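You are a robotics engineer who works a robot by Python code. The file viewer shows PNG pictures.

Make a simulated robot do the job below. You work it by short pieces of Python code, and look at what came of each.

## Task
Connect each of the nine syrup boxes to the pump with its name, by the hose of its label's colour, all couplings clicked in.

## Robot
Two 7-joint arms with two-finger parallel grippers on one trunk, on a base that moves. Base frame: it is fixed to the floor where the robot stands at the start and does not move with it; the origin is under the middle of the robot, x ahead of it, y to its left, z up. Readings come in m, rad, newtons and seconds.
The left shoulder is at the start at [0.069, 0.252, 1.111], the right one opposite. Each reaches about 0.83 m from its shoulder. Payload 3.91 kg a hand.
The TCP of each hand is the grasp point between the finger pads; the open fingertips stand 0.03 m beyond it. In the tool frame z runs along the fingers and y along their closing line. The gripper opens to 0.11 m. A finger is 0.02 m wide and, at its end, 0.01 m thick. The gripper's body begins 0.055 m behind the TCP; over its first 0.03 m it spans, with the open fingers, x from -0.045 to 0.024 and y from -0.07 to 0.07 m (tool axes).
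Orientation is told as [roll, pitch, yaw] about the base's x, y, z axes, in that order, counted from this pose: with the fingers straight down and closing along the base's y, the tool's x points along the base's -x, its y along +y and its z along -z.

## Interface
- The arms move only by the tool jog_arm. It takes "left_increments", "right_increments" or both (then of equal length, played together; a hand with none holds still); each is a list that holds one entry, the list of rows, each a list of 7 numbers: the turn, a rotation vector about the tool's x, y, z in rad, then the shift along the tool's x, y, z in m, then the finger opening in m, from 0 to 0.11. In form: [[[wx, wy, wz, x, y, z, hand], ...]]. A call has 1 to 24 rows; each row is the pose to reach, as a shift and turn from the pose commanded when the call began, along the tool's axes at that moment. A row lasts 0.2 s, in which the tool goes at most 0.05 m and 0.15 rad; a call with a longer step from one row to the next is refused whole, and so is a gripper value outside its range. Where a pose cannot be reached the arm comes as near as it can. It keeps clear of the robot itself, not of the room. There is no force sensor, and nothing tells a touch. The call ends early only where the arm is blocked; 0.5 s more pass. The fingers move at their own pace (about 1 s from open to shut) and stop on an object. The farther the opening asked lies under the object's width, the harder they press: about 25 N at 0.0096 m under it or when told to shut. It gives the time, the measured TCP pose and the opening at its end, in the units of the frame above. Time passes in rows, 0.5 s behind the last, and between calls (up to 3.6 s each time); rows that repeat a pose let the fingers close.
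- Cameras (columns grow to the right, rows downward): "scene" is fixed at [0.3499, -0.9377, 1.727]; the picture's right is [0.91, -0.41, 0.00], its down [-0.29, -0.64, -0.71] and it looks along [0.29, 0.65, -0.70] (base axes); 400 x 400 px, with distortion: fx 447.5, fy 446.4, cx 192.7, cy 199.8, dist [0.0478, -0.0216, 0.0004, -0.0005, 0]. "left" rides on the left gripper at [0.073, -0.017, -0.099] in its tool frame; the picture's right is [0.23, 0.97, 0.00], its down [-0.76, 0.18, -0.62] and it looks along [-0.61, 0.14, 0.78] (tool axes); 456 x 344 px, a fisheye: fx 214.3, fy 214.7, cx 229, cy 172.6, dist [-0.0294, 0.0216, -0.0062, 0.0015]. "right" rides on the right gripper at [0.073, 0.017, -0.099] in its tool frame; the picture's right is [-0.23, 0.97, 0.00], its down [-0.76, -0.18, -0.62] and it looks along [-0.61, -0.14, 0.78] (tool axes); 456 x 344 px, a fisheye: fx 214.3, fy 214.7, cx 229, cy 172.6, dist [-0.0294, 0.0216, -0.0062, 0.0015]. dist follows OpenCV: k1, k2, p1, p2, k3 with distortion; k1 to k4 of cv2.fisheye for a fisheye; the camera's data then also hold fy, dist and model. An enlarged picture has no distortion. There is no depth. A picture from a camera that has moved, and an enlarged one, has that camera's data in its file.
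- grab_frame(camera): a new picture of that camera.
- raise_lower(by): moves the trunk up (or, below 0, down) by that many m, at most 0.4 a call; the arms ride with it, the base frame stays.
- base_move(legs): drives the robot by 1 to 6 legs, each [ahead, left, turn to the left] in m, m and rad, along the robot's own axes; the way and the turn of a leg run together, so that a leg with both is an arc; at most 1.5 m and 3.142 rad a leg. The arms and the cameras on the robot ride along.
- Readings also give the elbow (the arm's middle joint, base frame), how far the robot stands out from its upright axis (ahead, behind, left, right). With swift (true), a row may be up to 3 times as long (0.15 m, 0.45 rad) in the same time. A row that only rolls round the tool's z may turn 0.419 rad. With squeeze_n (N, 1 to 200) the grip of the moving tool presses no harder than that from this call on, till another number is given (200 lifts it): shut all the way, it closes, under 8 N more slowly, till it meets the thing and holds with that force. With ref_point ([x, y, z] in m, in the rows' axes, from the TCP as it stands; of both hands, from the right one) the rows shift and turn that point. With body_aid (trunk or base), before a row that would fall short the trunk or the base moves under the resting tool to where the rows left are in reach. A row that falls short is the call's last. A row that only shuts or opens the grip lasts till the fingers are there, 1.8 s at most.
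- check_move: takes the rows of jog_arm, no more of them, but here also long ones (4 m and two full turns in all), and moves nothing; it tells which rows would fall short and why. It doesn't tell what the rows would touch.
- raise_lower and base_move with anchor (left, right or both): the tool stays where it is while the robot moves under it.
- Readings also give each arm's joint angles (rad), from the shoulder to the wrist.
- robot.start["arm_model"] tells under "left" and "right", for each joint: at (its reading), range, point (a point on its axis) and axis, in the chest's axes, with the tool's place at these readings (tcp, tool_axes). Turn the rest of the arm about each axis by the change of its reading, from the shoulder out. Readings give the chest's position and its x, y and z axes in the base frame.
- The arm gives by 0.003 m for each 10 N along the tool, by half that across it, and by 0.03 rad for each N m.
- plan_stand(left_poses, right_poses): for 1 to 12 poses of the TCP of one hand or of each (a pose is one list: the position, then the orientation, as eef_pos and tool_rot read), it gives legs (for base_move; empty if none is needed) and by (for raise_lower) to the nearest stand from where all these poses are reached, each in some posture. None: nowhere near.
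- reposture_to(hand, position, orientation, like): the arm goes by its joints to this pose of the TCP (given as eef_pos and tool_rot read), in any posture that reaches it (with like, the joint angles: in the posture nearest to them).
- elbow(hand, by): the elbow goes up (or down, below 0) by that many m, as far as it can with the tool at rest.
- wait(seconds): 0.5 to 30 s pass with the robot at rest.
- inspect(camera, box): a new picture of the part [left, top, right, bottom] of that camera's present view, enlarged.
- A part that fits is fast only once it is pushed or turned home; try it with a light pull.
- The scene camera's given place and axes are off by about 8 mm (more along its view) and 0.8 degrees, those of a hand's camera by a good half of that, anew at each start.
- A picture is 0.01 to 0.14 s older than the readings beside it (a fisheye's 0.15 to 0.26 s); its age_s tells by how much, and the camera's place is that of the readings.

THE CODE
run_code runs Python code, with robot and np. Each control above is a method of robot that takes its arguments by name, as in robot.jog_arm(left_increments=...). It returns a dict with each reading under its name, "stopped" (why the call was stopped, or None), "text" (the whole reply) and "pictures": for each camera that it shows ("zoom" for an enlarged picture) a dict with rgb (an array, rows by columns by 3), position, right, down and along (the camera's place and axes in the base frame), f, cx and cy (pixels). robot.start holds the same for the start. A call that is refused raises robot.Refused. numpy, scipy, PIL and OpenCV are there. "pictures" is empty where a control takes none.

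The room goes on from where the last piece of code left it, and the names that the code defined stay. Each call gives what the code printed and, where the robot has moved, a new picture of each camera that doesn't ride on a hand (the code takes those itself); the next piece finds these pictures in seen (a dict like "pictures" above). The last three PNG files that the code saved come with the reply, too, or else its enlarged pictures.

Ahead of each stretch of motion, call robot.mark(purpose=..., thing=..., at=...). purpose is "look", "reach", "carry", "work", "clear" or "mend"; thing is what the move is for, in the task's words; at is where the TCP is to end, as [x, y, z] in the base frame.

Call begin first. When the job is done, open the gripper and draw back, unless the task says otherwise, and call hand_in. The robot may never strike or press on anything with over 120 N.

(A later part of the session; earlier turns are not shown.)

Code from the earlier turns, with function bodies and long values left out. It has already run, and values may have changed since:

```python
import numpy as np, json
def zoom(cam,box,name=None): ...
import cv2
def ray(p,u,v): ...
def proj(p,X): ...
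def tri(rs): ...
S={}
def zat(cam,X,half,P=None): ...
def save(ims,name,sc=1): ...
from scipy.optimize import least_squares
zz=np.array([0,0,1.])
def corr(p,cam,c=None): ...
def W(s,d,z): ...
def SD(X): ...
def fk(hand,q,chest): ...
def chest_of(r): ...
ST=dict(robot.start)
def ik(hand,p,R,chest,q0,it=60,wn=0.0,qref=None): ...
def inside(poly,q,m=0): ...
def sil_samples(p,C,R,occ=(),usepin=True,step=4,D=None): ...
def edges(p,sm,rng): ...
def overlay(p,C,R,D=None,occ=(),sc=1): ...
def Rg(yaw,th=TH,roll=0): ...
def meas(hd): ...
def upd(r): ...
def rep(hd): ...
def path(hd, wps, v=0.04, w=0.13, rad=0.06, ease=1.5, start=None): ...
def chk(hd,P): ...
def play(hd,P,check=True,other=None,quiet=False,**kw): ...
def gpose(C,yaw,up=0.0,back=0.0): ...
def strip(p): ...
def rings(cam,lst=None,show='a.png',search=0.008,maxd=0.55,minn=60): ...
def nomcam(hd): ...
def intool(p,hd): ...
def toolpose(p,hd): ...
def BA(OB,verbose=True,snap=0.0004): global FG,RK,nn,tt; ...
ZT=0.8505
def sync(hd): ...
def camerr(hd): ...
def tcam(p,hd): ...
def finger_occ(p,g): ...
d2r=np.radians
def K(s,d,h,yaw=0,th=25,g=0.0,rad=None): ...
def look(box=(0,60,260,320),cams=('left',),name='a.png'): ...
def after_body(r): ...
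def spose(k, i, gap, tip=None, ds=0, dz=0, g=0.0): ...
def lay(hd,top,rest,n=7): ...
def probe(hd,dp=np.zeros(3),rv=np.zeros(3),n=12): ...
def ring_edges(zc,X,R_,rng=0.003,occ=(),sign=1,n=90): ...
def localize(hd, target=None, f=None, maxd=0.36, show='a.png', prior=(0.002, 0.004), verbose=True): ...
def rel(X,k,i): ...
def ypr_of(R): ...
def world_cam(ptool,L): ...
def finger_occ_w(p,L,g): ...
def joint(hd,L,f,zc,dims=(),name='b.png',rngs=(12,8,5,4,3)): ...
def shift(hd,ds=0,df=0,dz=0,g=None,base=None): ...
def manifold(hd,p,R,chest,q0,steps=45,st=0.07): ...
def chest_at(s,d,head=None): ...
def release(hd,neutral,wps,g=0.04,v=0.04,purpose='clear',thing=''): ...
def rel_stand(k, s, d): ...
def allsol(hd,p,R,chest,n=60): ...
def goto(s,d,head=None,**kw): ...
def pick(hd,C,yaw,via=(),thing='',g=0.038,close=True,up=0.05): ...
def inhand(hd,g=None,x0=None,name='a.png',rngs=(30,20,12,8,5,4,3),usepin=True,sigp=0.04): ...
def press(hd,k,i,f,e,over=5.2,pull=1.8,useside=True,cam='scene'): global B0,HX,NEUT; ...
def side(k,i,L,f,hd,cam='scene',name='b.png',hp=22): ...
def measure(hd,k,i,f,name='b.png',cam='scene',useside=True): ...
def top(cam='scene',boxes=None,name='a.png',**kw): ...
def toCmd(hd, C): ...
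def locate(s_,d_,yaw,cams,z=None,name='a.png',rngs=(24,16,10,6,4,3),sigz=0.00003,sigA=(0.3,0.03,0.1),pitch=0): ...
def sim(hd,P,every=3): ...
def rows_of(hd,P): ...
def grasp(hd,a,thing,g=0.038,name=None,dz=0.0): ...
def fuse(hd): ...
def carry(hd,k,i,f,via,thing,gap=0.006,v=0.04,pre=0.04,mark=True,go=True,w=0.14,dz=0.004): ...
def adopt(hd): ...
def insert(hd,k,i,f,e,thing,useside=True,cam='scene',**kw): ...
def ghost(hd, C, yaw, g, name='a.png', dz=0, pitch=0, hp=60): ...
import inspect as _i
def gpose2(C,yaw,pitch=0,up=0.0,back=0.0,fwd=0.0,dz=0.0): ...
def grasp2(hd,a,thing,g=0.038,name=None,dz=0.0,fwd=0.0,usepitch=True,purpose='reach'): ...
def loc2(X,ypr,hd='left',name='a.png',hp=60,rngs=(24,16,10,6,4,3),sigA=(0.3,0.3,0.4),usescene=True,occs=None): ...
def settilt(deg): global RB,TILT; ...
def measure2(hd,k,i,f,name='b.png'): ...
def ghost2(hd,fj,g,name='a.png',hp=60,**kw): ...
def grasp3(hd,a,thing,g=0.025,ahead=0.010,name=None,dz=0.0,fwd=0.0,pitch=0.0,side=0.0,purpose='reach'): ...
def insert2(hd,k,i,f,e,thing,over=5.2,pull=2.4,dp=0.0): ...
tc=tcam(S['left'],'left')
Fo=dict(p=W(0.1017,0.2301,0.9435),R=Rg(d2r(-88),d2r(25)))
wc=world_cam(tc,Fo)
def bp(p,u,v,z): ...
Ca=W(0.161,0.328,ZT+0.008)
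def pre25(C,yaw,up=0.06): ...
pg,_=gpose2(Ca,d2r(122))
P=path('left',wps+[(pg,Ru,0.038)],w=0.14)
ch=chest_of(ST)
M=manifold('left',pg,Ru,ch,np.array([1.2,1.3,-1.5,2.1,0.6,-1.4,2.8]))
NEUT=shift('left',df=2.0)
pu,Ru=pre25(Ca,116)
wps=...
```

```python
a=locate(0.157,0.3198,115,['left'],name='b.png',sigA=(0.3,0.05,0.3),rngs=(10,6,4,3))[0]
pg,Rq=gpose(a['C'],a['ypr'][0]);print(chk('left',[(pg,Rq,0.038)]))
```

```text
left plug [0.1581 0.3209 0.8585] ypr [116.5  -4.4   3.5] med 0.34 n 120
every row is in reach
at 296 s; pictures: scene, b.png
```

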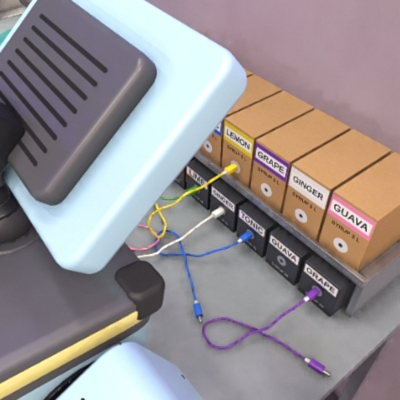

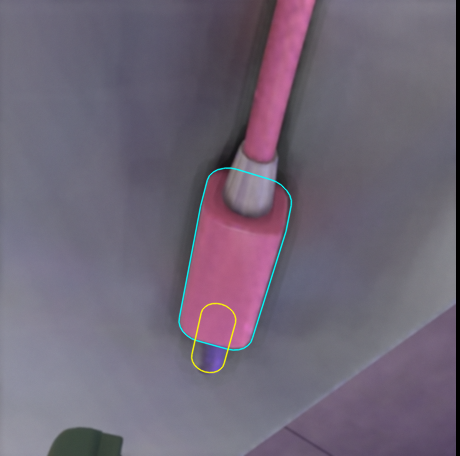

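```python
f=grasp('left',a,'pink coupling',g=0.036,name='b.png')
wps=[K(0.12,0.28,0.14,95,rad=0.05),K(-0.04,0.175,0.27,35,rad=0.08),K(-0.25,0.19,0.33,-10,30,rad=0.08),K(-0.40,0.21,0.36,-25,35)]
P=path('left',wps,v=0.035,w=0.14,ease=2);print(len(P),chk('left',P));sim('left',P,3)
```

```text
left t 297.4 sdz [0.1471 0.3161 0.8827] err(s,fwd,z) mm [ 0.2 -0.7 -0.1] rot err [ 0.002 -0.002  0.003] grip 0.015 q [ 0.96  1.42 -1.44  2.18  0.98 -1.56  2.92] elbow [0.266 0.475 1.201] stopped None
in hand: centre(fwd,left,up) [ 16.41  -0.39 -24.26] ypr [-0.2 -0.4  1.4] tip [ 45.7   -0.48 -24.45] med 0.34 n 98
24 every row is in reach
0 [ 0.97  1.42 -1.43  2.2   0.98 -1.57  2.9 ] 0.0 wrist [0.07 0.28 1.06]
3 [ 1.12  1.44 -1.33  2.36  1.05 -1.76  2.64] 0.0 wrist [0.04 0.27 1.15]
6 [ 1.27  1.29 -1.24  2.44  1.1  -1.91  2.37] 0.0 wrist [-0.01  0.27  1.21]
9 [ 1.42  1.09 -1.19  2.43  1.16 -1.98  2.08] 0.0 wrist [-0.06  0.25  1.26]
12 [ 1.56  0.88 -1.19  2.4   1.22 -1.97  1.85] 0.0 wrist [-0.11  0.25  1.3 ]
15 [ 1.64  0.62 -1.19  2.37  1.24 -1.95  1.7 ] 0.0 wrist [-0.18  0.27  1.33]
18 [ 1.71  0.37 -1.21  2.27  1.22 -1.89  1.57] 0.0 wrist [-0.25  0.29  1.35]
21 [ 1.78  0.11 -1.24  2.1   1.16 -1.83  1.48] 0.0 wrist [-0.33  0.3   1.36]
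at 297 s; pictures: scene, b.png
```

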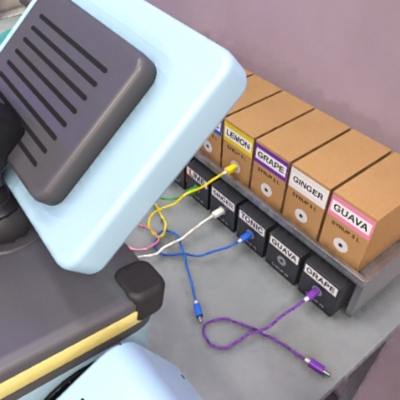

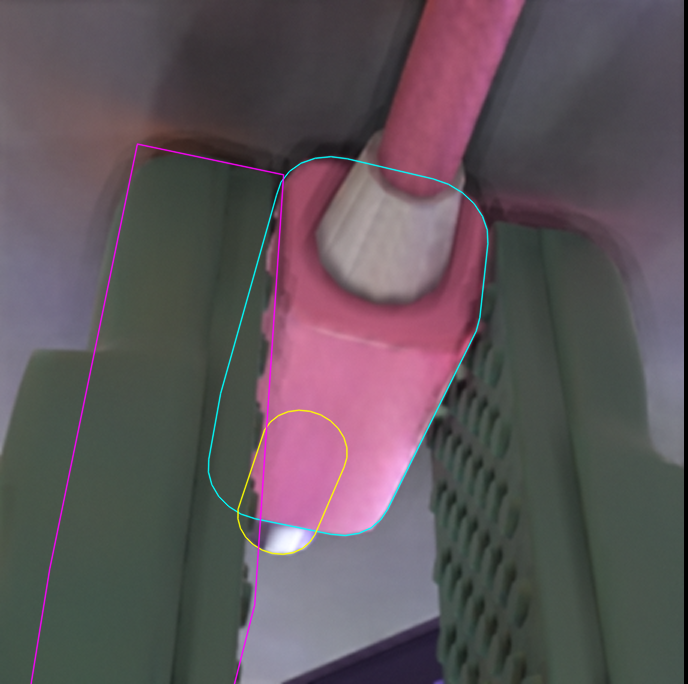

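```python
wps=[K(0.14,0.285,0.12,92,rad=0.04),K(0.07,0.19,0.22,35,rad=0.06),K(-0.07,0.16,0.27,-5,rad=0.08),K(-0.25,0.18,0.33,-25,28,rad=0.08),K(-0.40,0.21,0.36,-30,30)]
P=path('left',wps,v=0.038,w=0.145,ease=2);print(len(P));sim('left',P,4)
robot.mark(purpose='carry',thing='pink coupling to GUAVA box, drawing its hose out of the blue ring',at=list(map(float,spose('b',8,0.006,f['tip'])[0])))
r=play('left',P)
look((100,140,320,360),cams=('left','right'),name='a.png')
```

```text
26
0 [ 0.97  1.42 -1.44  2.2   0.97 -1.57  2.89] 0.0 wrist [0.07 0.28 1.06]
4 [ 1.14  1.49 -1.32  2.38  0.98 -1.69  2.4 ] 0.0 wrist [0.05 0.28 1.16]
8 [ 1.27  1.42 -1.23  2.42  1.02 -1.68  1.87] 0.0 wrist [0.03 0.27 1.21]
12 [ 1.39  1.26 -1.15  2.41  1.13 -1.65  1.42] 0.0 wrist [-0.01  0.25  1.26]
16 [ 1.53  0.91 -1.13  2.37  1.25 -1.7   1.2 ] 0.0 wrist [-0.1   0.25  1.31]
20 [ 1.67  0.47 -1.17  2.25  1.28 -1.77  1.26] 0.0 wrist [-0.22  0.26  1.35]
24 [ 1.78  0.07 -1.22  2.01  1.24 -1.78  1.32] 0.0 wrist [-0.34  0.29  1.37]
left t 304.2 sdz [-0.3988  0.2112  1.2104] err(s,fwd,z) mm [ 1.2 -1.2 -0.1] rot err [-0.003 -0.003  0.004] grip 0.0149 q [ 1.84  0.06 -1.27  1.99  1.27 -1.71  1.35] elbow [-0.066  0.205  1.298] stopped None
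at 305 s; pictures: scene
```

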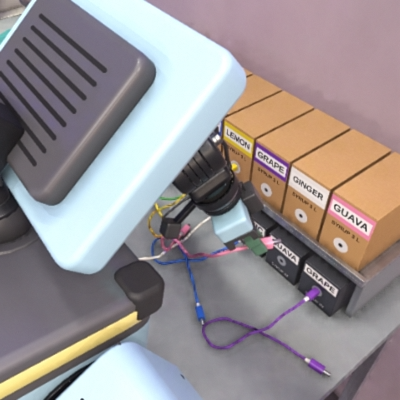

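```python
look((130,180,270,320),cams=('left',),name='a.png')
S['right']=robot.grab_frame(camera='right')['pictures']['right']
z1=zat('right',W(-0.1,0.18,ZT+0.03),45,P=corr(S['right'],'right'))
z2=zat('left',W(-0.1,0.18,ZT+0.03),60,P=corr(S['left'],'left'))
save([z1['rgb'][::-1,::-1],z2['rgb'][::-1,::-1]],'b.png',sc=1.6)
```

```text
at 305 s; pictures: a.png, b.png
```

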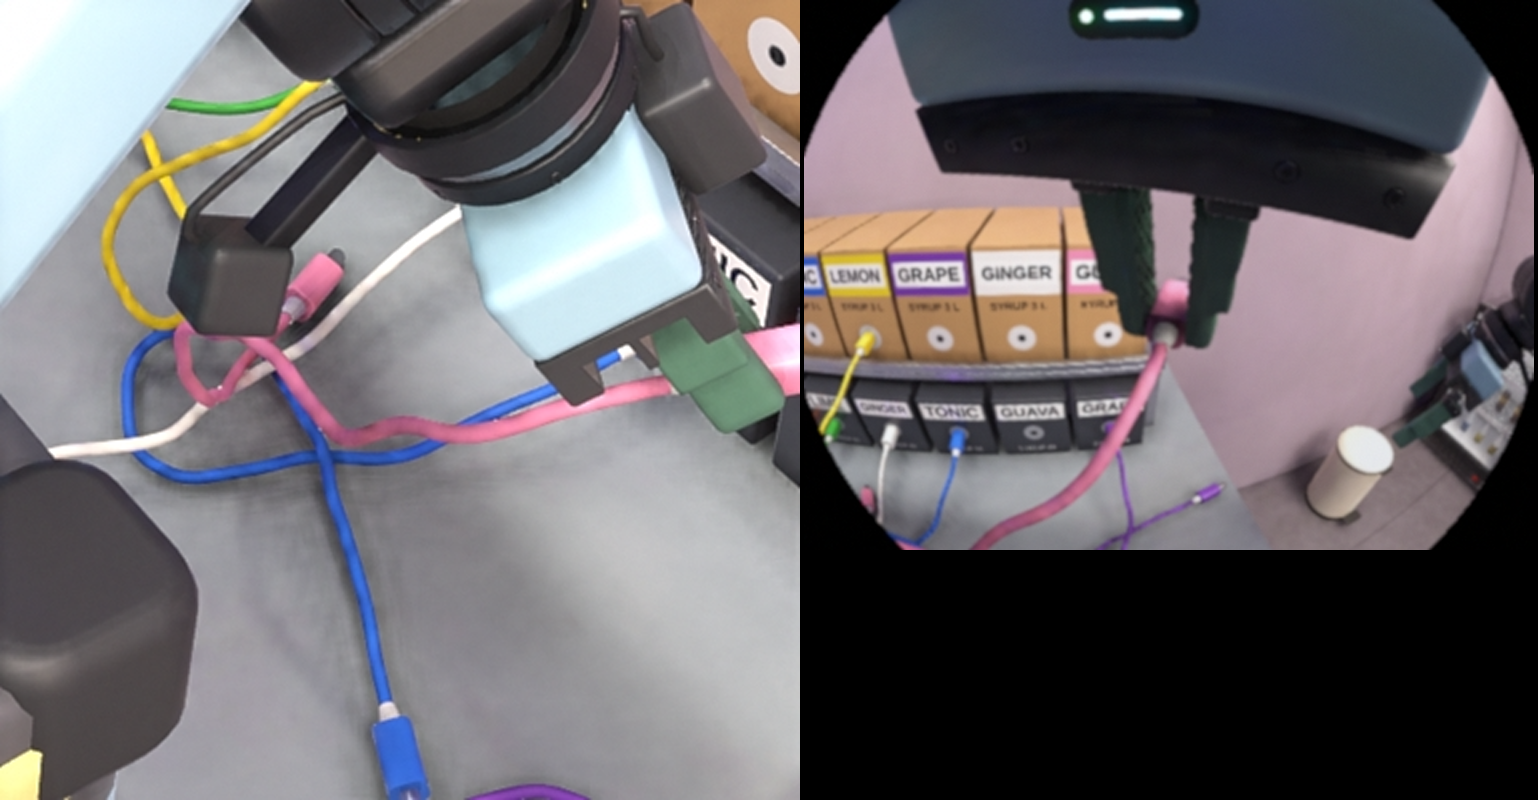

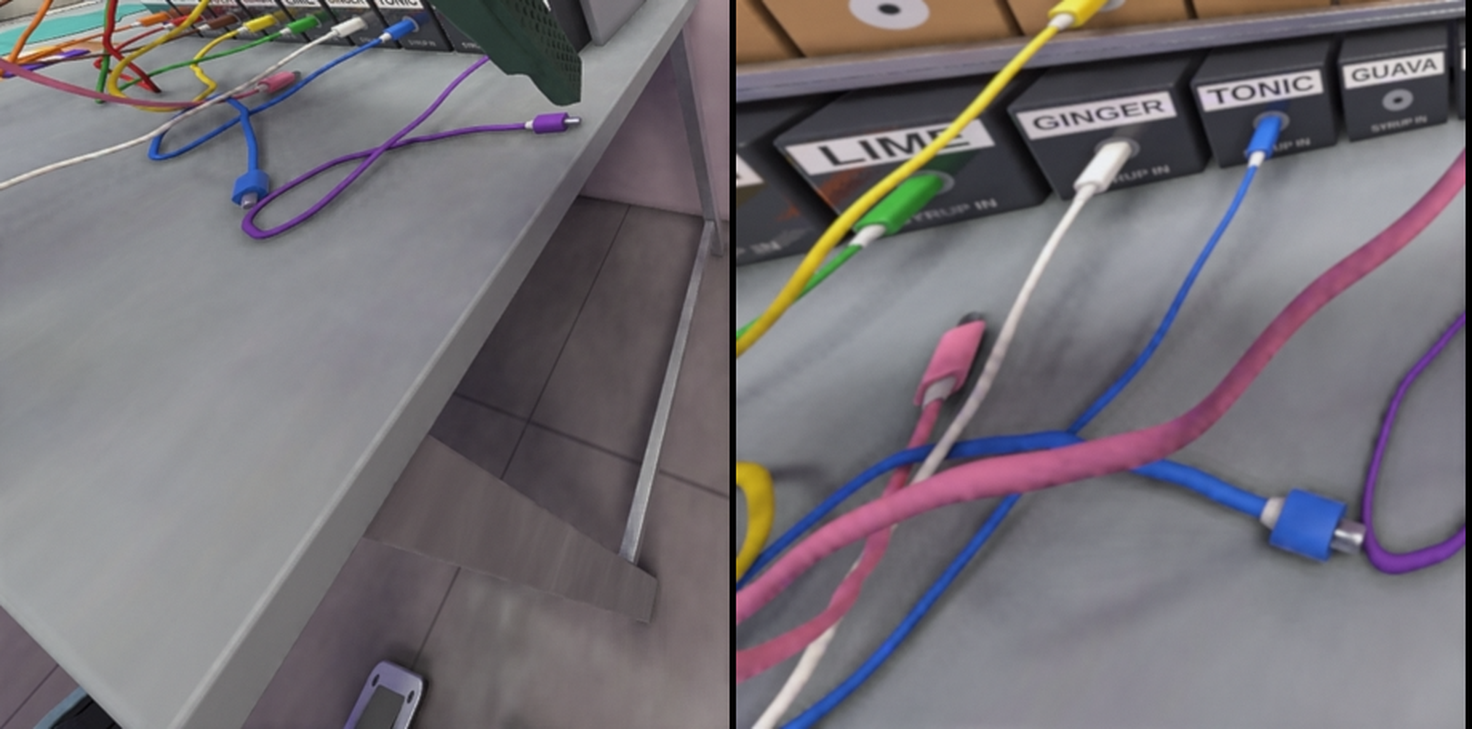

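```python
P=path('left',[K(-0.45,0.23,0.50,-42,48)],v=0.025,w=0.12,ease=2);print(len(P));sim('left',P,2)
r=play('left',P)
look((120,170,300,350),cams=('left',),name='a.png')
S['right']=robot.grab_frame(camera='right')['pictures']['right']
z1=zat('right',W(-0.15,0.18,ZT+0.03),45,P=corr(S['right'],'right'))
z2=zat('left',W(-0.15,0.18,ZT+0.03),60,P=corr(S['left'],'left'))
save([z1['rgb'][::-1,::-1],z2['rgb'][::-1,::-1]],'b.png',sc=1.6)
```

```text
8
0 [ 1.85  0.06 -1.26  1.99  1.27 -1.71  1.34] 0.0 wrist [-0.35  0.29  1.38]
2 [ 1.91  0.04 -1.2   1.97  1.26 -1.69  1.3 ] 0.0 wrist [-0.35  0.31  1.41]
4 [ 1.98  0.01 -1.14  1.94  1.25 -1.66  1.24] 0.0 wrist [-0.35  0.32  1.45]
6 [ 2.03 -0.01 -1.09  1.9   1.23 -1.63  1.18] 0.0 wrist [-0.36  0.33  1.47]
left t 306.7 sdz [-0.4495  0.2297  1.3503] err(s,fwd,z) mm [ 0.5  0.3 -0.2] rot err [0.002 0.    0.003] grip 0.0149 q [ 2.03 -0.02 -1.07  1.9   1.22 -1.64  1.16] elbow [-0.094  0.224  1.361] stopped None
at 308 s; pictures: scene, a.png, b.png
```

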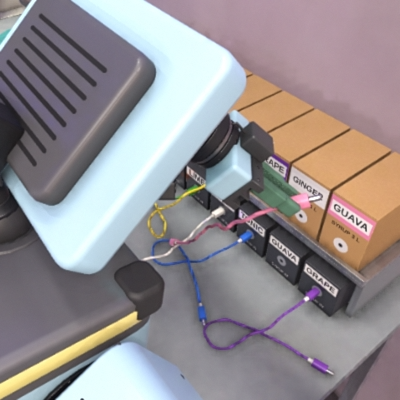

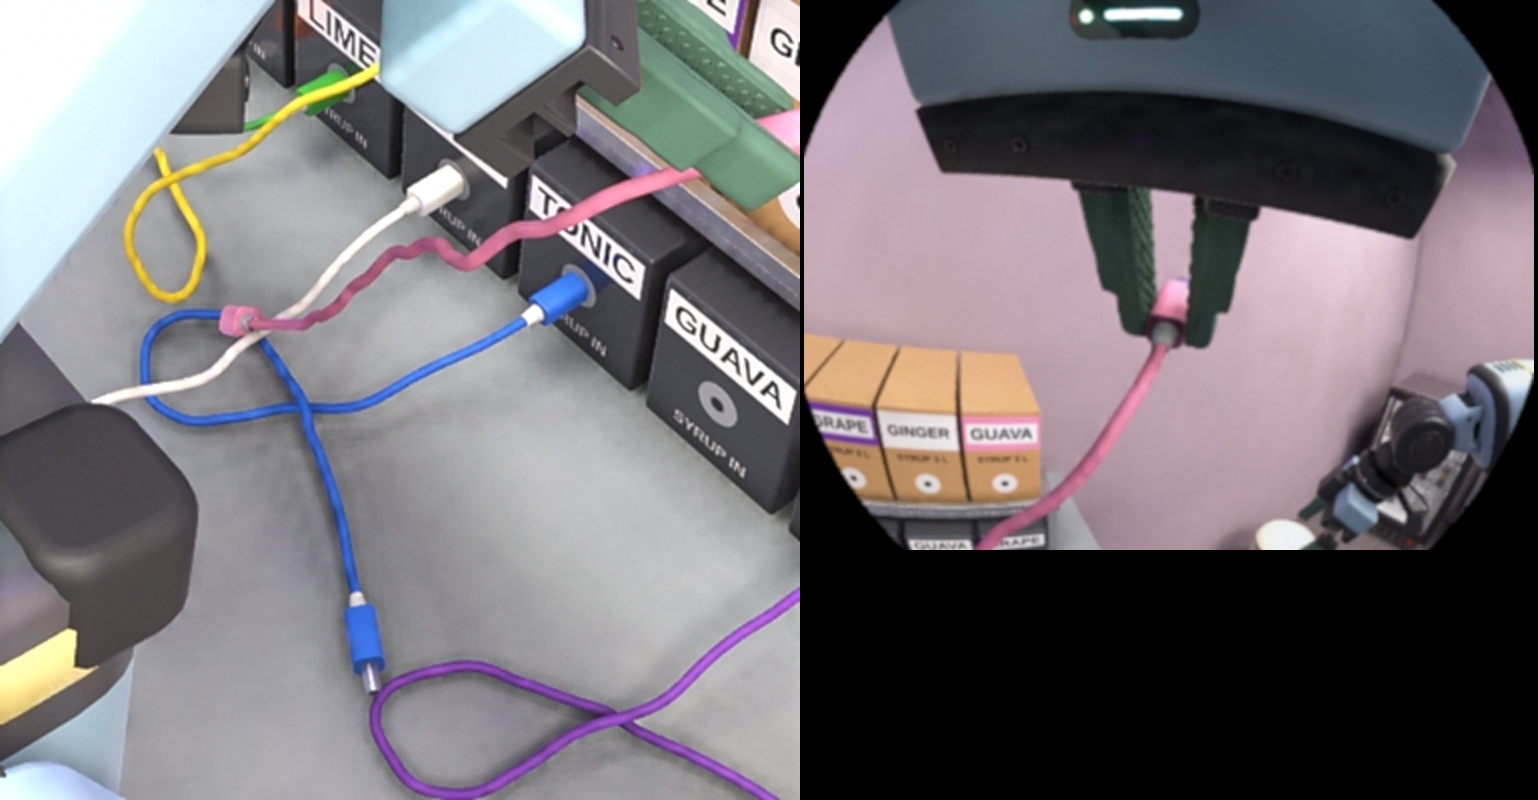

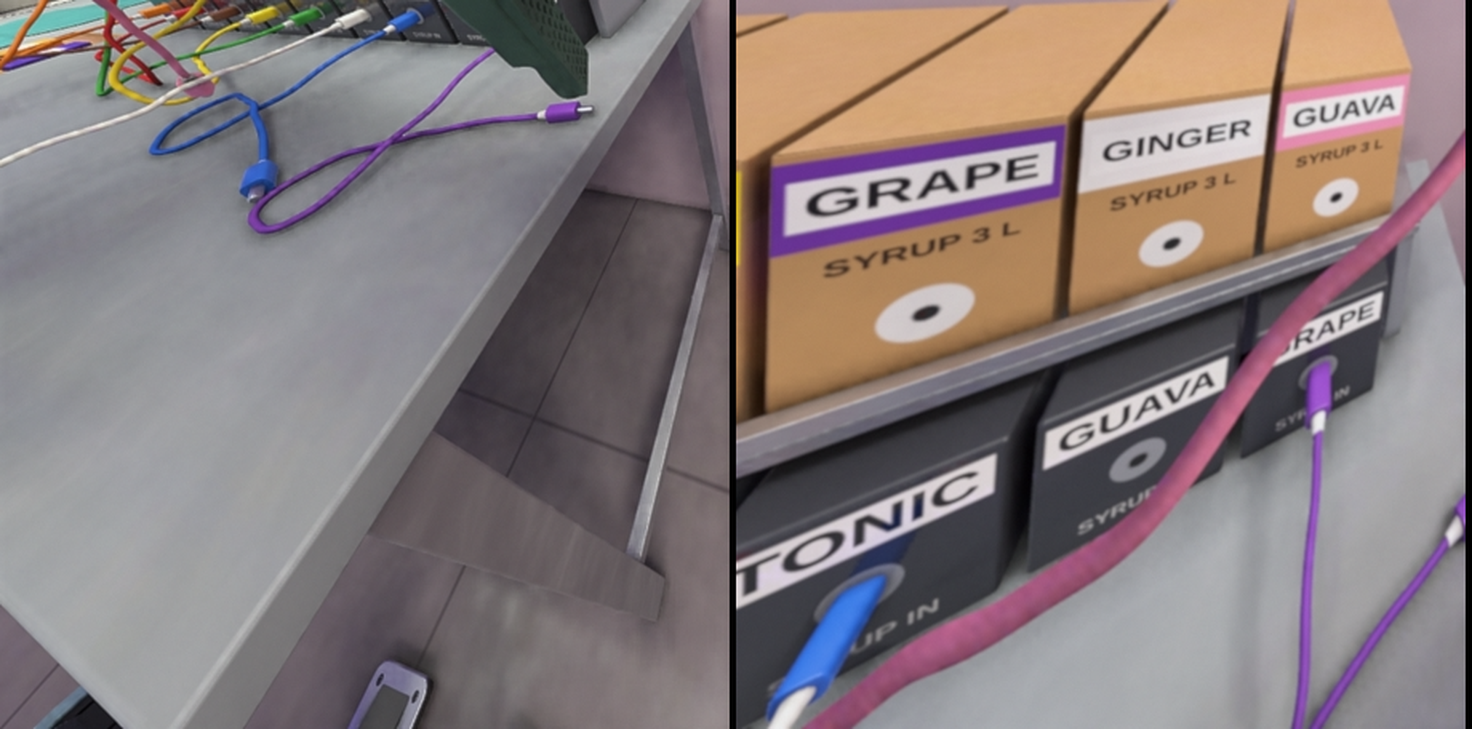

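```python
ch=chest_of(ST)
for (s_,d_) in [(-0.18,0.29),(-0.2,0.2),(-0.26,0.12),(-0.3,0.15),(-0.33,0.3)]:
    out=[]
    for sg in (1,-1):
        q=np.array([1.4,0.5,-1.6,2.0,0.9,-1.2,1.4]);last=None
        for yaw in range(0,sg*300,sg*5):
            pg,Rq=gpose(W(s_,d_,ZT+0.008),d2r(yaw))
            q2,e_,PP=ik('left',pg,Rq,ch,q,it=80)
            if e_>1e-3: break
            q=q2;last=yaw
        out.append((last,q.round(2)))
    print((s_,d_),out)
S['scene']=robot.grab_frame(camera='scene')['pictures']['scene']
save([zat('scene',W(-0.11,0.19,ZT+0.04),22,P=corr(S['scene'],'scene')),zat('right',W(-0.11,0.19,ZT+0.04),18,P=corr(S['right'],'right'))['rgb'][::-1,::-1]],'a.png',sc=1.5)
```

```text
(-0.18, 0.29) [(65, array([ 1.19,  0.38, -1.77,  2.17,  0.85, -1.98,  2.97])), (-295, array([ 1.91, -0.07, -2.45,  2.17,  1.29, -1.17, -2.89]))]
(-0.2, 0.2) [(85, array([ 1.17,  0.3 , -1.55,  1.79,  0.93, -1.98,  2.95])), (-260, array([ 1.75,  0.11, -2.21,  1.71,  1.58, -1.36, -2.96]))]
(-0.26, 0.12) [(105, array([ 1.17,  0.01, -1.34,  1.2 ,  0.88, -1.98,  2.94])), (-235, array([ 1.5 , -0.  , -1.87,  1.09,  1.57, -1.63, -2.97]))]
(-0.3, 0.15) [(95, array([ 1.17, -0.05, -1.42,  1.26,  0.88, -1.98,  2.92])), (-240, array([ 1.57, -0.12, -2.01,  1.13,  1.7 , -1.55, -2.94]))]
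(-0.33, 0.3) [(55, array([ 1.2 , -0.08, -1.8 ,  1.83,  0.91, -1.98,  2.91])), (-285, array([ 1.79, -0.36, -2.24,  1.72,  1.62, -1.31, -2.94]))]
at 308 s; pictures: a.png
```

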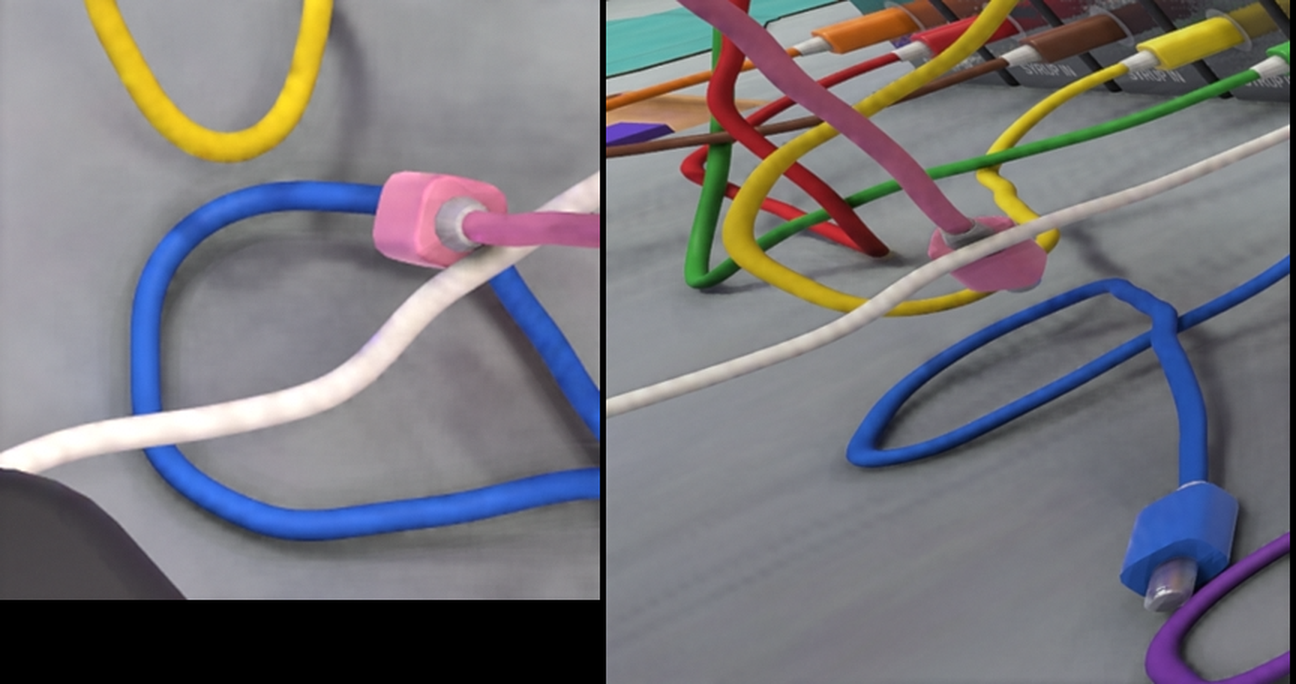

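```python
wps=[K(-0.42,0.19,0.60,-58,70,rad=0.05),K(-0.33,0.115,0.645,-66,82)]
P=path('left',wps,v=0.022,w=0.11,ease=2);print(len(P),chk('left',P));sim('left',P,2)
# later laying path
wl=[K(-0.36,0.14,0.58,-60,72,rad=0.04),K(-0.46,0.255,0.43,-35,42,rad=0.07),K(-0.445,0.17,0.26,-10,27,rad=0.06),spose('b',8,0.046,f['tip'],dz=0.004)+(0.03,),spose('b',8,0.006,f['tip'])]
P2=path('left',wl,v=0.035,start=P[-1]);print(len(P2),chk('left',P[::2]+P2[::2]))
```

```text
13 left hand would fall short: row 1, 2, 3, 4, 5, 6, 7, 8 (row 1: the arm would meet the robot's body; short by 0.004 m and 0.017 rad; another posture of the arm reaches the last pose; with body_aid the robot looks for a place from which the rows are in reach)
0 [ 2.03 -0.01 -1.07  1.9   1.21 -1.62  1.15] 0.0 wrist [-0.35  0.33  1.48]
2 [ 2.    0.06 -1.01  1.92  1.17 -1.52  1.03] 0.0 wrist [-0.32  0.32  1.49]
4 [ 1.96  0.13 -0.94  1.93  1.15 -1.39  0.89] 0.0 wrist [-0.29  0.3   1.51]
6 [ 1.91  0.21 -0.86  1.91  1.17 -1.26  0.73] 0.0 wrist [-0.25  0.27  1.52]
8 [ 1.85  0.28 -0.8   1.88  1.23 -1.17  0.58] 0.0 wrist [-0.21  0.24  1.52]
10 [ 1.79  0.34 -0.73  1.82  1.32 -1.09  0.41] 0.0 wrist [-0.18  0.21  1.52]
12 [ 1.77  0.36 -0.7   1.79  1.38 -1.06  0.32] 0.0 wrist [-0.16  0.19  1.52]
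20 left hand would fall short: row 1, 2, 3, 4 (row 1: the arm would meet the robot's body; short by 0.004 m and 0.017 rad; another posture of the arm reaches the last pose; with body_aid the robot looks for a place from which the rows are in reach)
at 308 s; pictures: scene
```

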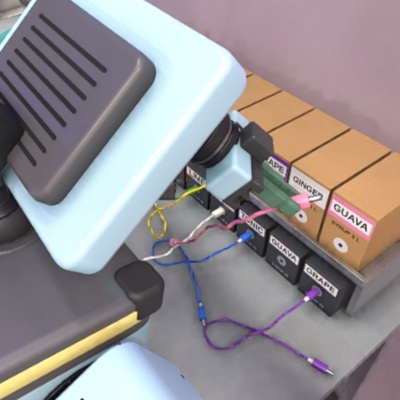

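```python
for w1 in [K(-0.44,0.16,0.53,-60,58,rad=0.05),K(-0.45,0.17,0.52,-55,52,rad=0.04),K(-0.44,0.14,0.52,-60,55,rad=0.04)]:
    wps=[w1,K(-0.39,0.11,0.62,-72,76,rad=0.04),K(-0.335,0.095,0.645,-74,82)]
    P=path('left',wps,v=0.022,w=0.11,ease=2);print(len(P),chk('left',P))
    if 'every' in chk('left',P): break
sim('left',P,3)
wl=[K(-0.37,0.115,0.575,-70,70,rad=0.04),K(-0.465,0.23,0.40,-42,36,rad=0.07),K(-0.445,0.17,0.26,-12,27,rad=0.06),spose('b',8,0.046,f['tip'],dz=0.004)+(0.03,),spose('b',8,0.006,f['tip'])]
P2=path('left',wl,v=0.035,start=P[-1]);print(len(P2),chk('left',P[::2]+P2[::2]))
```

```text
14 every row is in reach
0 [ 2.02 -0.01 -1.07  1.89  1.21 -1.61  1.13] 0.0 wrist [-0.35  0.33  1.48]
3 [ 1.91  0.11 -1.    1.84  1.21 -1.38  0.78] 0.0 wrist [-0.31  0.26  1.48]
6 [ 1.83  0.19 -0.89  1.76  1.3  -1.2   0.47] 0.0 wrist [-0.26  0.21  1.5 ]
9 [ 1.78  0.23 -0.77  1.67  1.42 -1.09  0.23] 0.0 wrist [-0.21  0.17  1.51]
12 [ 1.74  0.29 -0.66  1.64  1.54 -1.06  0.07] 0.0 wrist [-0.16  0.15  1.52]
19 every row is in reach
at 308 s; pictures: scene
```

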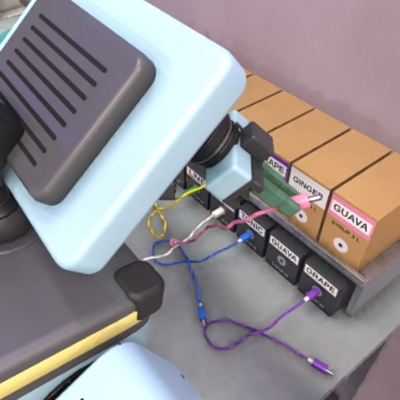

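```python
r=play('left',P)
def rview(X,h=45,name='b.png'):
    S['right']=robot.grab_frame(camera='right')['pictures']['right']
    z1=zat('right',X,h,P=corr(S['right'],'right'));return z1
z1=rview(W(-0.25,0.12,ZT+0.05),55)
save([cv2.resize(zoom('scene',[120,150,340,370])['rgb'],(800,800),interpolation=cv2.INTER_CUBIC),cv2.resize(z1['rgb'][::-1,::-1],(800,800),interpolation=cv2.INTER_CUBIC)],'a.png')
```

```text
left t 310.9 sdz [-0.3359  0.0942  1.4955] err(s,fwd,z) mm [-0.9  0.8  0. ] rot err [0.    0.005 0.   ] grip 0.0149 q [ 1.74  0.29 -0.64  1.63  1.56 -1.07  0.06] elbow [0.019 0.211 1.275] stopped None
at 313 s; pictures: scene, a.png
```

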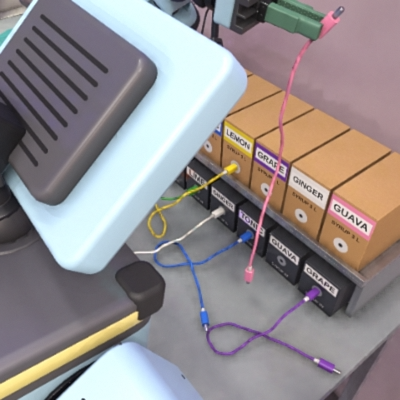

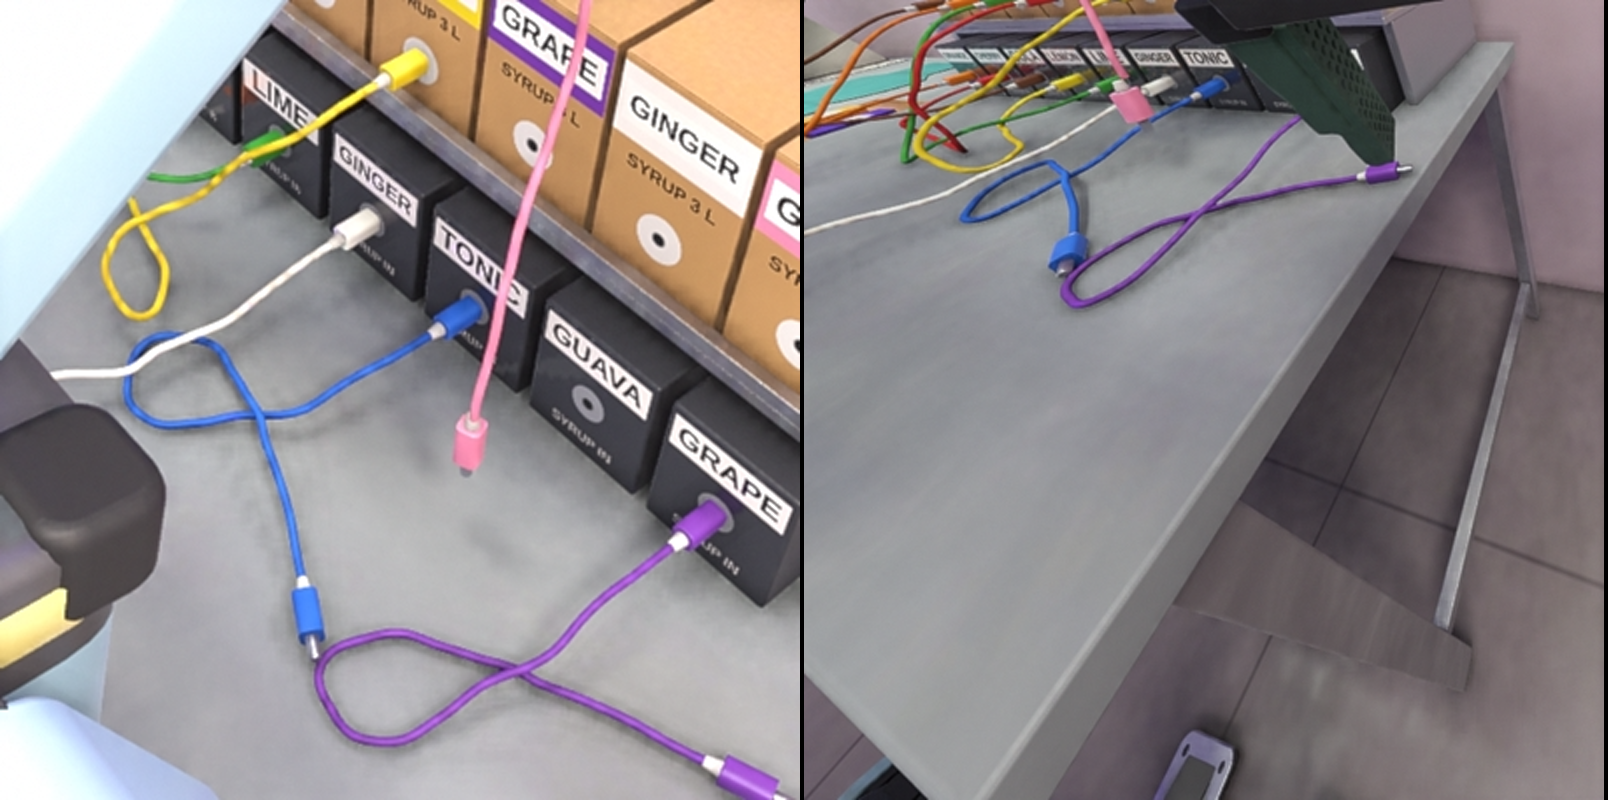

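```python
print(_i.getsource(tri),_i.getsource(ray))
zs=corr(zoom('scene',[120,150,340,370]),'scene');zr=corr(z1,'right')
n1=zs['rgb'].shape[0]/800;n2=zr['rgb'].shape[0]/800
pa=(466*n1,474*n1);pb=((800-(1143-804))*n2,(800-122)*n2)
res=least_squares(lambda X:np.r_[np.array(proj(zs,X))-pa,np.array(proj(zr,X))-pb],W(-0.3,0.12,ZT+0.03));print(SD(res.x)-[0,0,ZT],res.fun)
S['scene']=robot.grab_frame(camera='scene')['pictures']['scene']
ap=locate(-0.545,0.11,-82,['scene'],name='a.png',sigA=(0.3,0.05,0.3))[0]
```

```text
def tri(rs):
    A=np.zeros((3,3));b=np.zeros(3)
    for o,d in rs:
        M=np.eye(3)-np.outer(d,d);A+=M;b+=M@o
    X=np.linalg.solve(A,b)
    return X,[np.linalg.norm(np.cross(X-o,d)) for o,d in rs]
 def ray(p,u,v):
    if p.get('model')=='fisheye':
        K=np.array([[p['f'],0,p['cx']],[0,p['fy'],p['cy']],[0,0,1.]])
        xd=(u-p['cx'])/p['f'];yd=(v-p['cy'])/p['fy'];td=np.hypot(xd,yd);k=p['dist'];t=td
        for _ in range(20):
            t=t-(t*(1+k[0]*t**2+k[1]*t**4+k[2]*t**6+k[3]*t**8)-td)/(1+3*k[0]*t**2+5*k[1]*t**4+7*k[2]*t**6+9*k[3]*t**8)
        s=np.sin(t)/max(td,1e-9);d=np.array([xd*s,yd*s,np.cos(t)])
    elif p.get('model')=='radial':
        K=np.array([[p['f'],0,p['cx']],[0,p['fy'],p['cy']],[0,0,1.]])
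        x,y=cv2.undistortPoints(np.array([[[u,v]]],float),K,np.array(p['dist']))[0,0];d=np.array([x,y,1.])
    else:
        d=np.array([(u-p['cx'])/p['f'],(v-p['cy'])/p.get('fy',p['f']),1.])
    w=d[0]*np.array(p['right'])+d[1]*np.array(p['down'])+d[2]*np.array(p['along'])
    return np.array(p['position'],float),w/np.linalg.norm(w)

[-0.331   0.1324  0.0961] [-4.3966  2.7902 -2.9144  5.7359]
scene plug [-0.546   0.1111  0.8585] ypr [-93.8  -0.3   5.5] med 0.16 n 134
at 313 s; pictures: a.png
```

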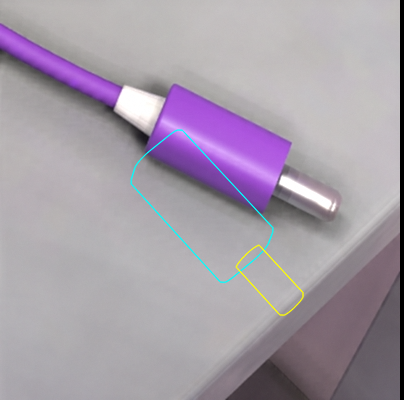

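```python
wl=[K(-0.305,0.075,0.555,-70,72,rad=0.03),K(-0.36,0.15,0.485,-58,55,rad=0.05),K(-0.425,0.225,0.36,-36,34,rad=0.06),K(-0.43,0.16,0.25,-10,27,rad=0.05)]
P2=carry('left','b',8,f,wl,'pink coupling to GUAVA box',go=False,v=0.032)
```

```text
23 rows
every row is in reach
0 [ 1.73  0.3  -0.65  1.65  1.55 -1.07  0.06] 0.0 wrist [-0.15  0.15  1.52]
3 [ 1.64  0.41 -0.72  1.77  1.5  -1.14  0.1 ] 0.0 wrist [-0.14  0.14  1.47]
6 [ 1.73  0.36 -0.91  1.98  1.3  -1.32  0.56] 0.0 wrist [-0.21  0.22  1.45]
9 [ 1.79  0.2  -1.1   2.06  1.19 -1.54  0.98] 0.0 wrist [-0.29  0.28  1.41]
12 [ 1.77  0.01 -1.28  1.98  1.13 -1.71  1.33] 0.0 wrist [-0.37  0.3   1.35]
15 [ 1.67 -0.05 -1.42  1.76  1.04 -1.72  1.51] 0.0 wrist [-0.41  0.25  1.28]
18 [ 1.62 -0.09 -1.47  1.44  0.99 -1.61  1.44] 0.0 wrist [-0.42  0.16  1.24]
21 [ 1.61 -0.14 -1.47  1.15  0.99 -1.5   1.29] 0.0 wrist [-0.42  0.1   1.23]
at 313 s; pictures: scene
```

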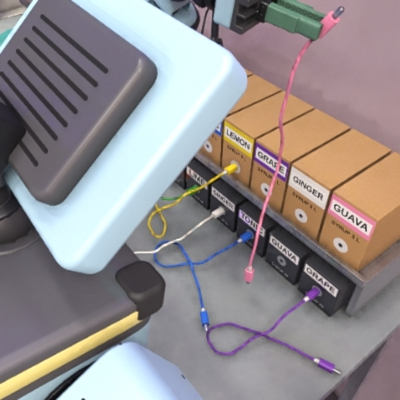

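```python
r=carry('left','b',8,f,wl,'pink coupling to GUAVA box',v=0.032)
if r is not None and ST['left_grip_width']>0.013: f,L,e=measure('left','b',8,f,useside=False)
z1=rview(W(-0.3,0.15,ZT+0.03),55)
save([cv2.resize(zoom('scene',[130,170,360,400])['rgb'],(800,800),interpolation=cv2.INTER_CUBIC),cv2.resize(z1['rgb'][::-1,::-1],(800,800),interpolation=cv2.INTER_CUBIC)],'a.png')
```

```text
23 rows
left t 317.8 sdz [-0.4214  0.0165  1.0528] err(s,fwd,z) mm [ 1.6  0.4 -1.2] rot err [0.003 0.006 0.   ] grip 0.0149 q [ 1.61 -0.14 -1.47  1.15  0.99 -1.51  1.28] elbow [-0.136  0.212  1.212] stopped None
cam-derived err (s,fwd,z) [ 1.13 -0.6  -1.65] [0.0052 0.0066 0.0007]
in hand: centre(fwd,left,up) [ 16.74  -0.22 -24.62] ypr [0.4 0.2 2.2] tip [ 46.04  -0.03 -24.49] med 0.31 n 100
hand-only tip rel [ 3.82 -6.51 -2.5 ] depth_eq -11.3 tool ypr [ 0.02 -0.17  0.31] ex [ 2.3 -0.5  0.5 -1.8 -1.1 -1.3] [('p', 6, 64), ('p', 7, 90), ('p', 8, 66), ('b', 6, 90), ('b', 7, 90), ('b', 8, 27)]
TIP REL [ 3.82 -6.51 -2.5 ]
at 318 s; pictures: scene, b.png, a.png
```

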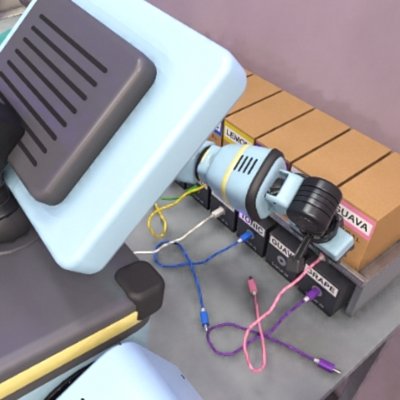

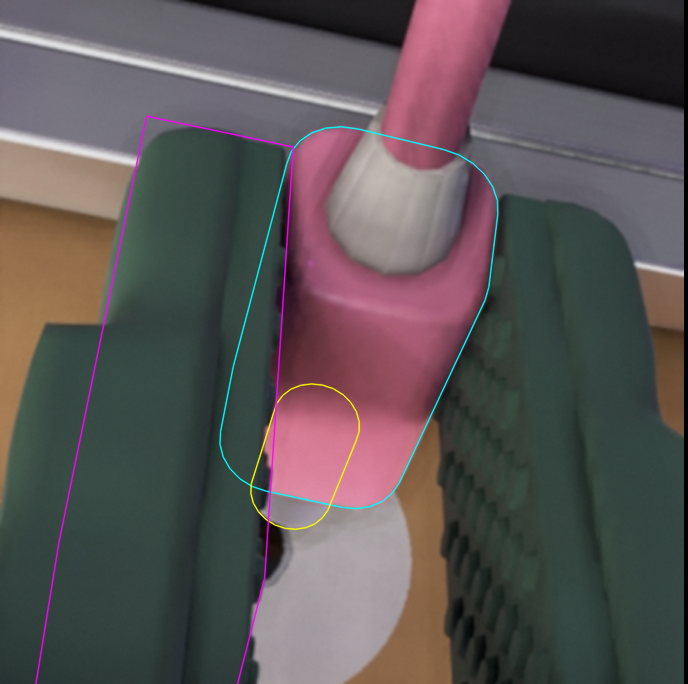

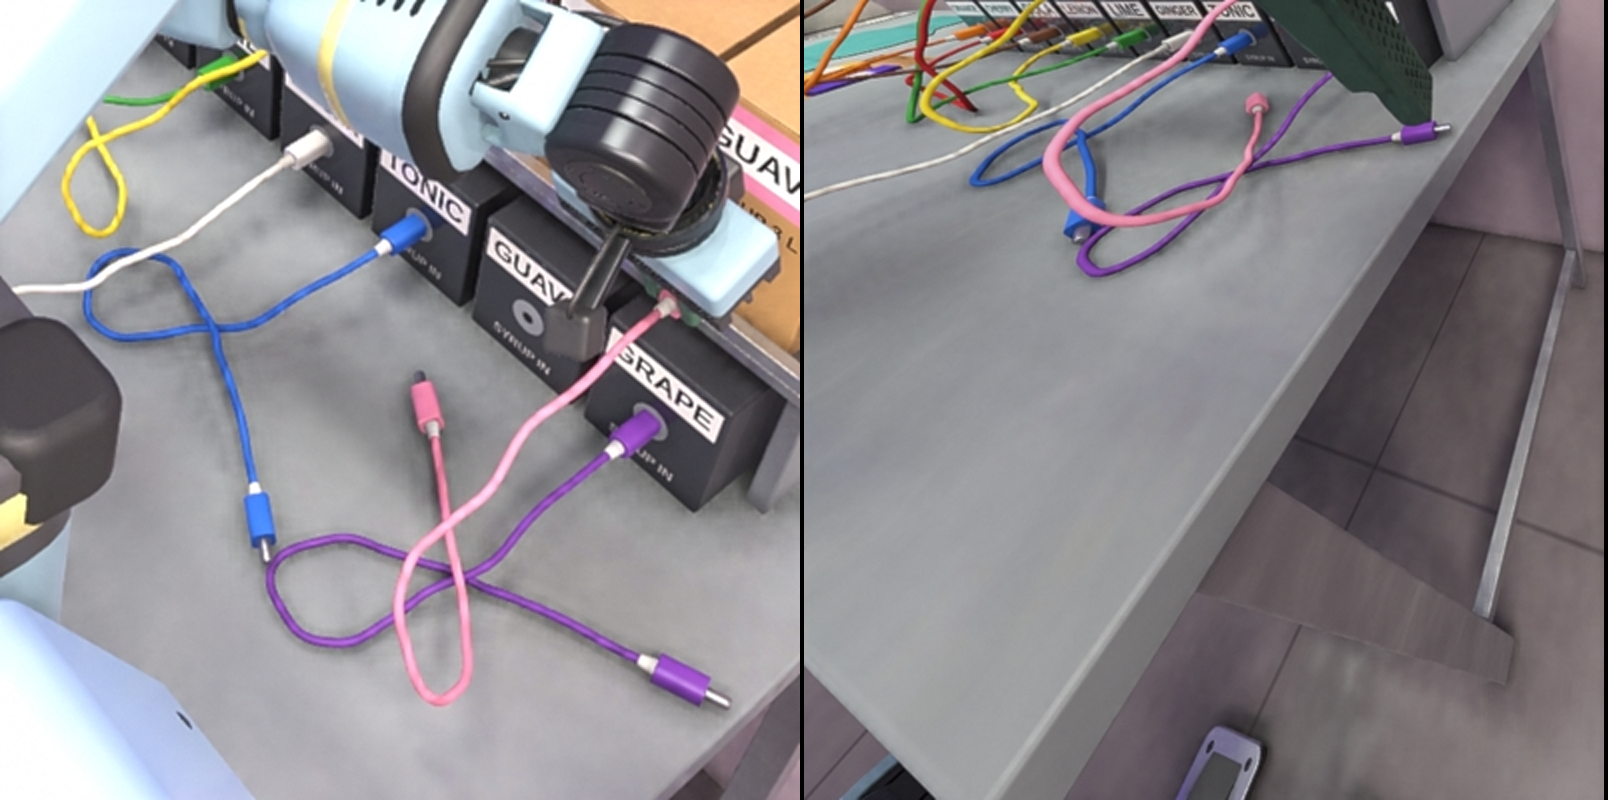

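```python
f,L,e=insert2('left','b',8,f,e,'pink coupling into GUAVA box')
top(name='a.png')
```

```text
in hand: centre(fwd,left,up) [ 15.95  -0.37 -24.05] ypr [ 0.5 -0.6  2.8] tip [ 45.25  -0.11 -24.38] med 0.41 n 99
hand-only tip rel [-0.03  3.38  0.4 ] depth_eq 4.1 tool ypr [ 0.22 -0.33  0.33] ex [ 2.1 -0.3 -0.4 -0.4 -0.9 -0.2] [('p', 7, 90), ('p', 8, 51), ('b', 6, 90), ('b', 7, 90), ('b', 8, 16)]
TIP REL [-0.03  3.38  0.4 ]
left t 321.5 sdz [-0.4249 -0.0031  1.0553] err(s,fwd,z) mm [ 1.9  0.2 -1. ] rot err [ 0.001 -0.001  0.004] grip 0.0149 q [ 1.61 -0.18 -1.45  1.03  0.98 -1.47  1.22] elbow [-0.148  0.217  1.216] stopped None
in hand: centre(fwd,left,up) [ 17.22  -0.06 -24.98] ypr [0.4 1.1 1.8] tip [ 46.51   0.15 -24.41] med 0.32 n 101
hand-only tip rel [ 0.2  15.16  0.28] depth_eq 15.7 tool ypr [ 0.17  0.06 -0.03] ex [ 1.1  0.1 -0.2 -2.1 -0.4 -1.2] [('p', 7, 90), ('p', 8, 47), ('b', 6, 90), ('b', 7, 90), ('b', 8, 13)]
TIP REL [ 0.2  15.16  0.28]
PULL: hand advanced 10.4, commanded 7.2 -> held back by 3.1 mm
at 322 s; pictures: scene, b.png, a.png
```

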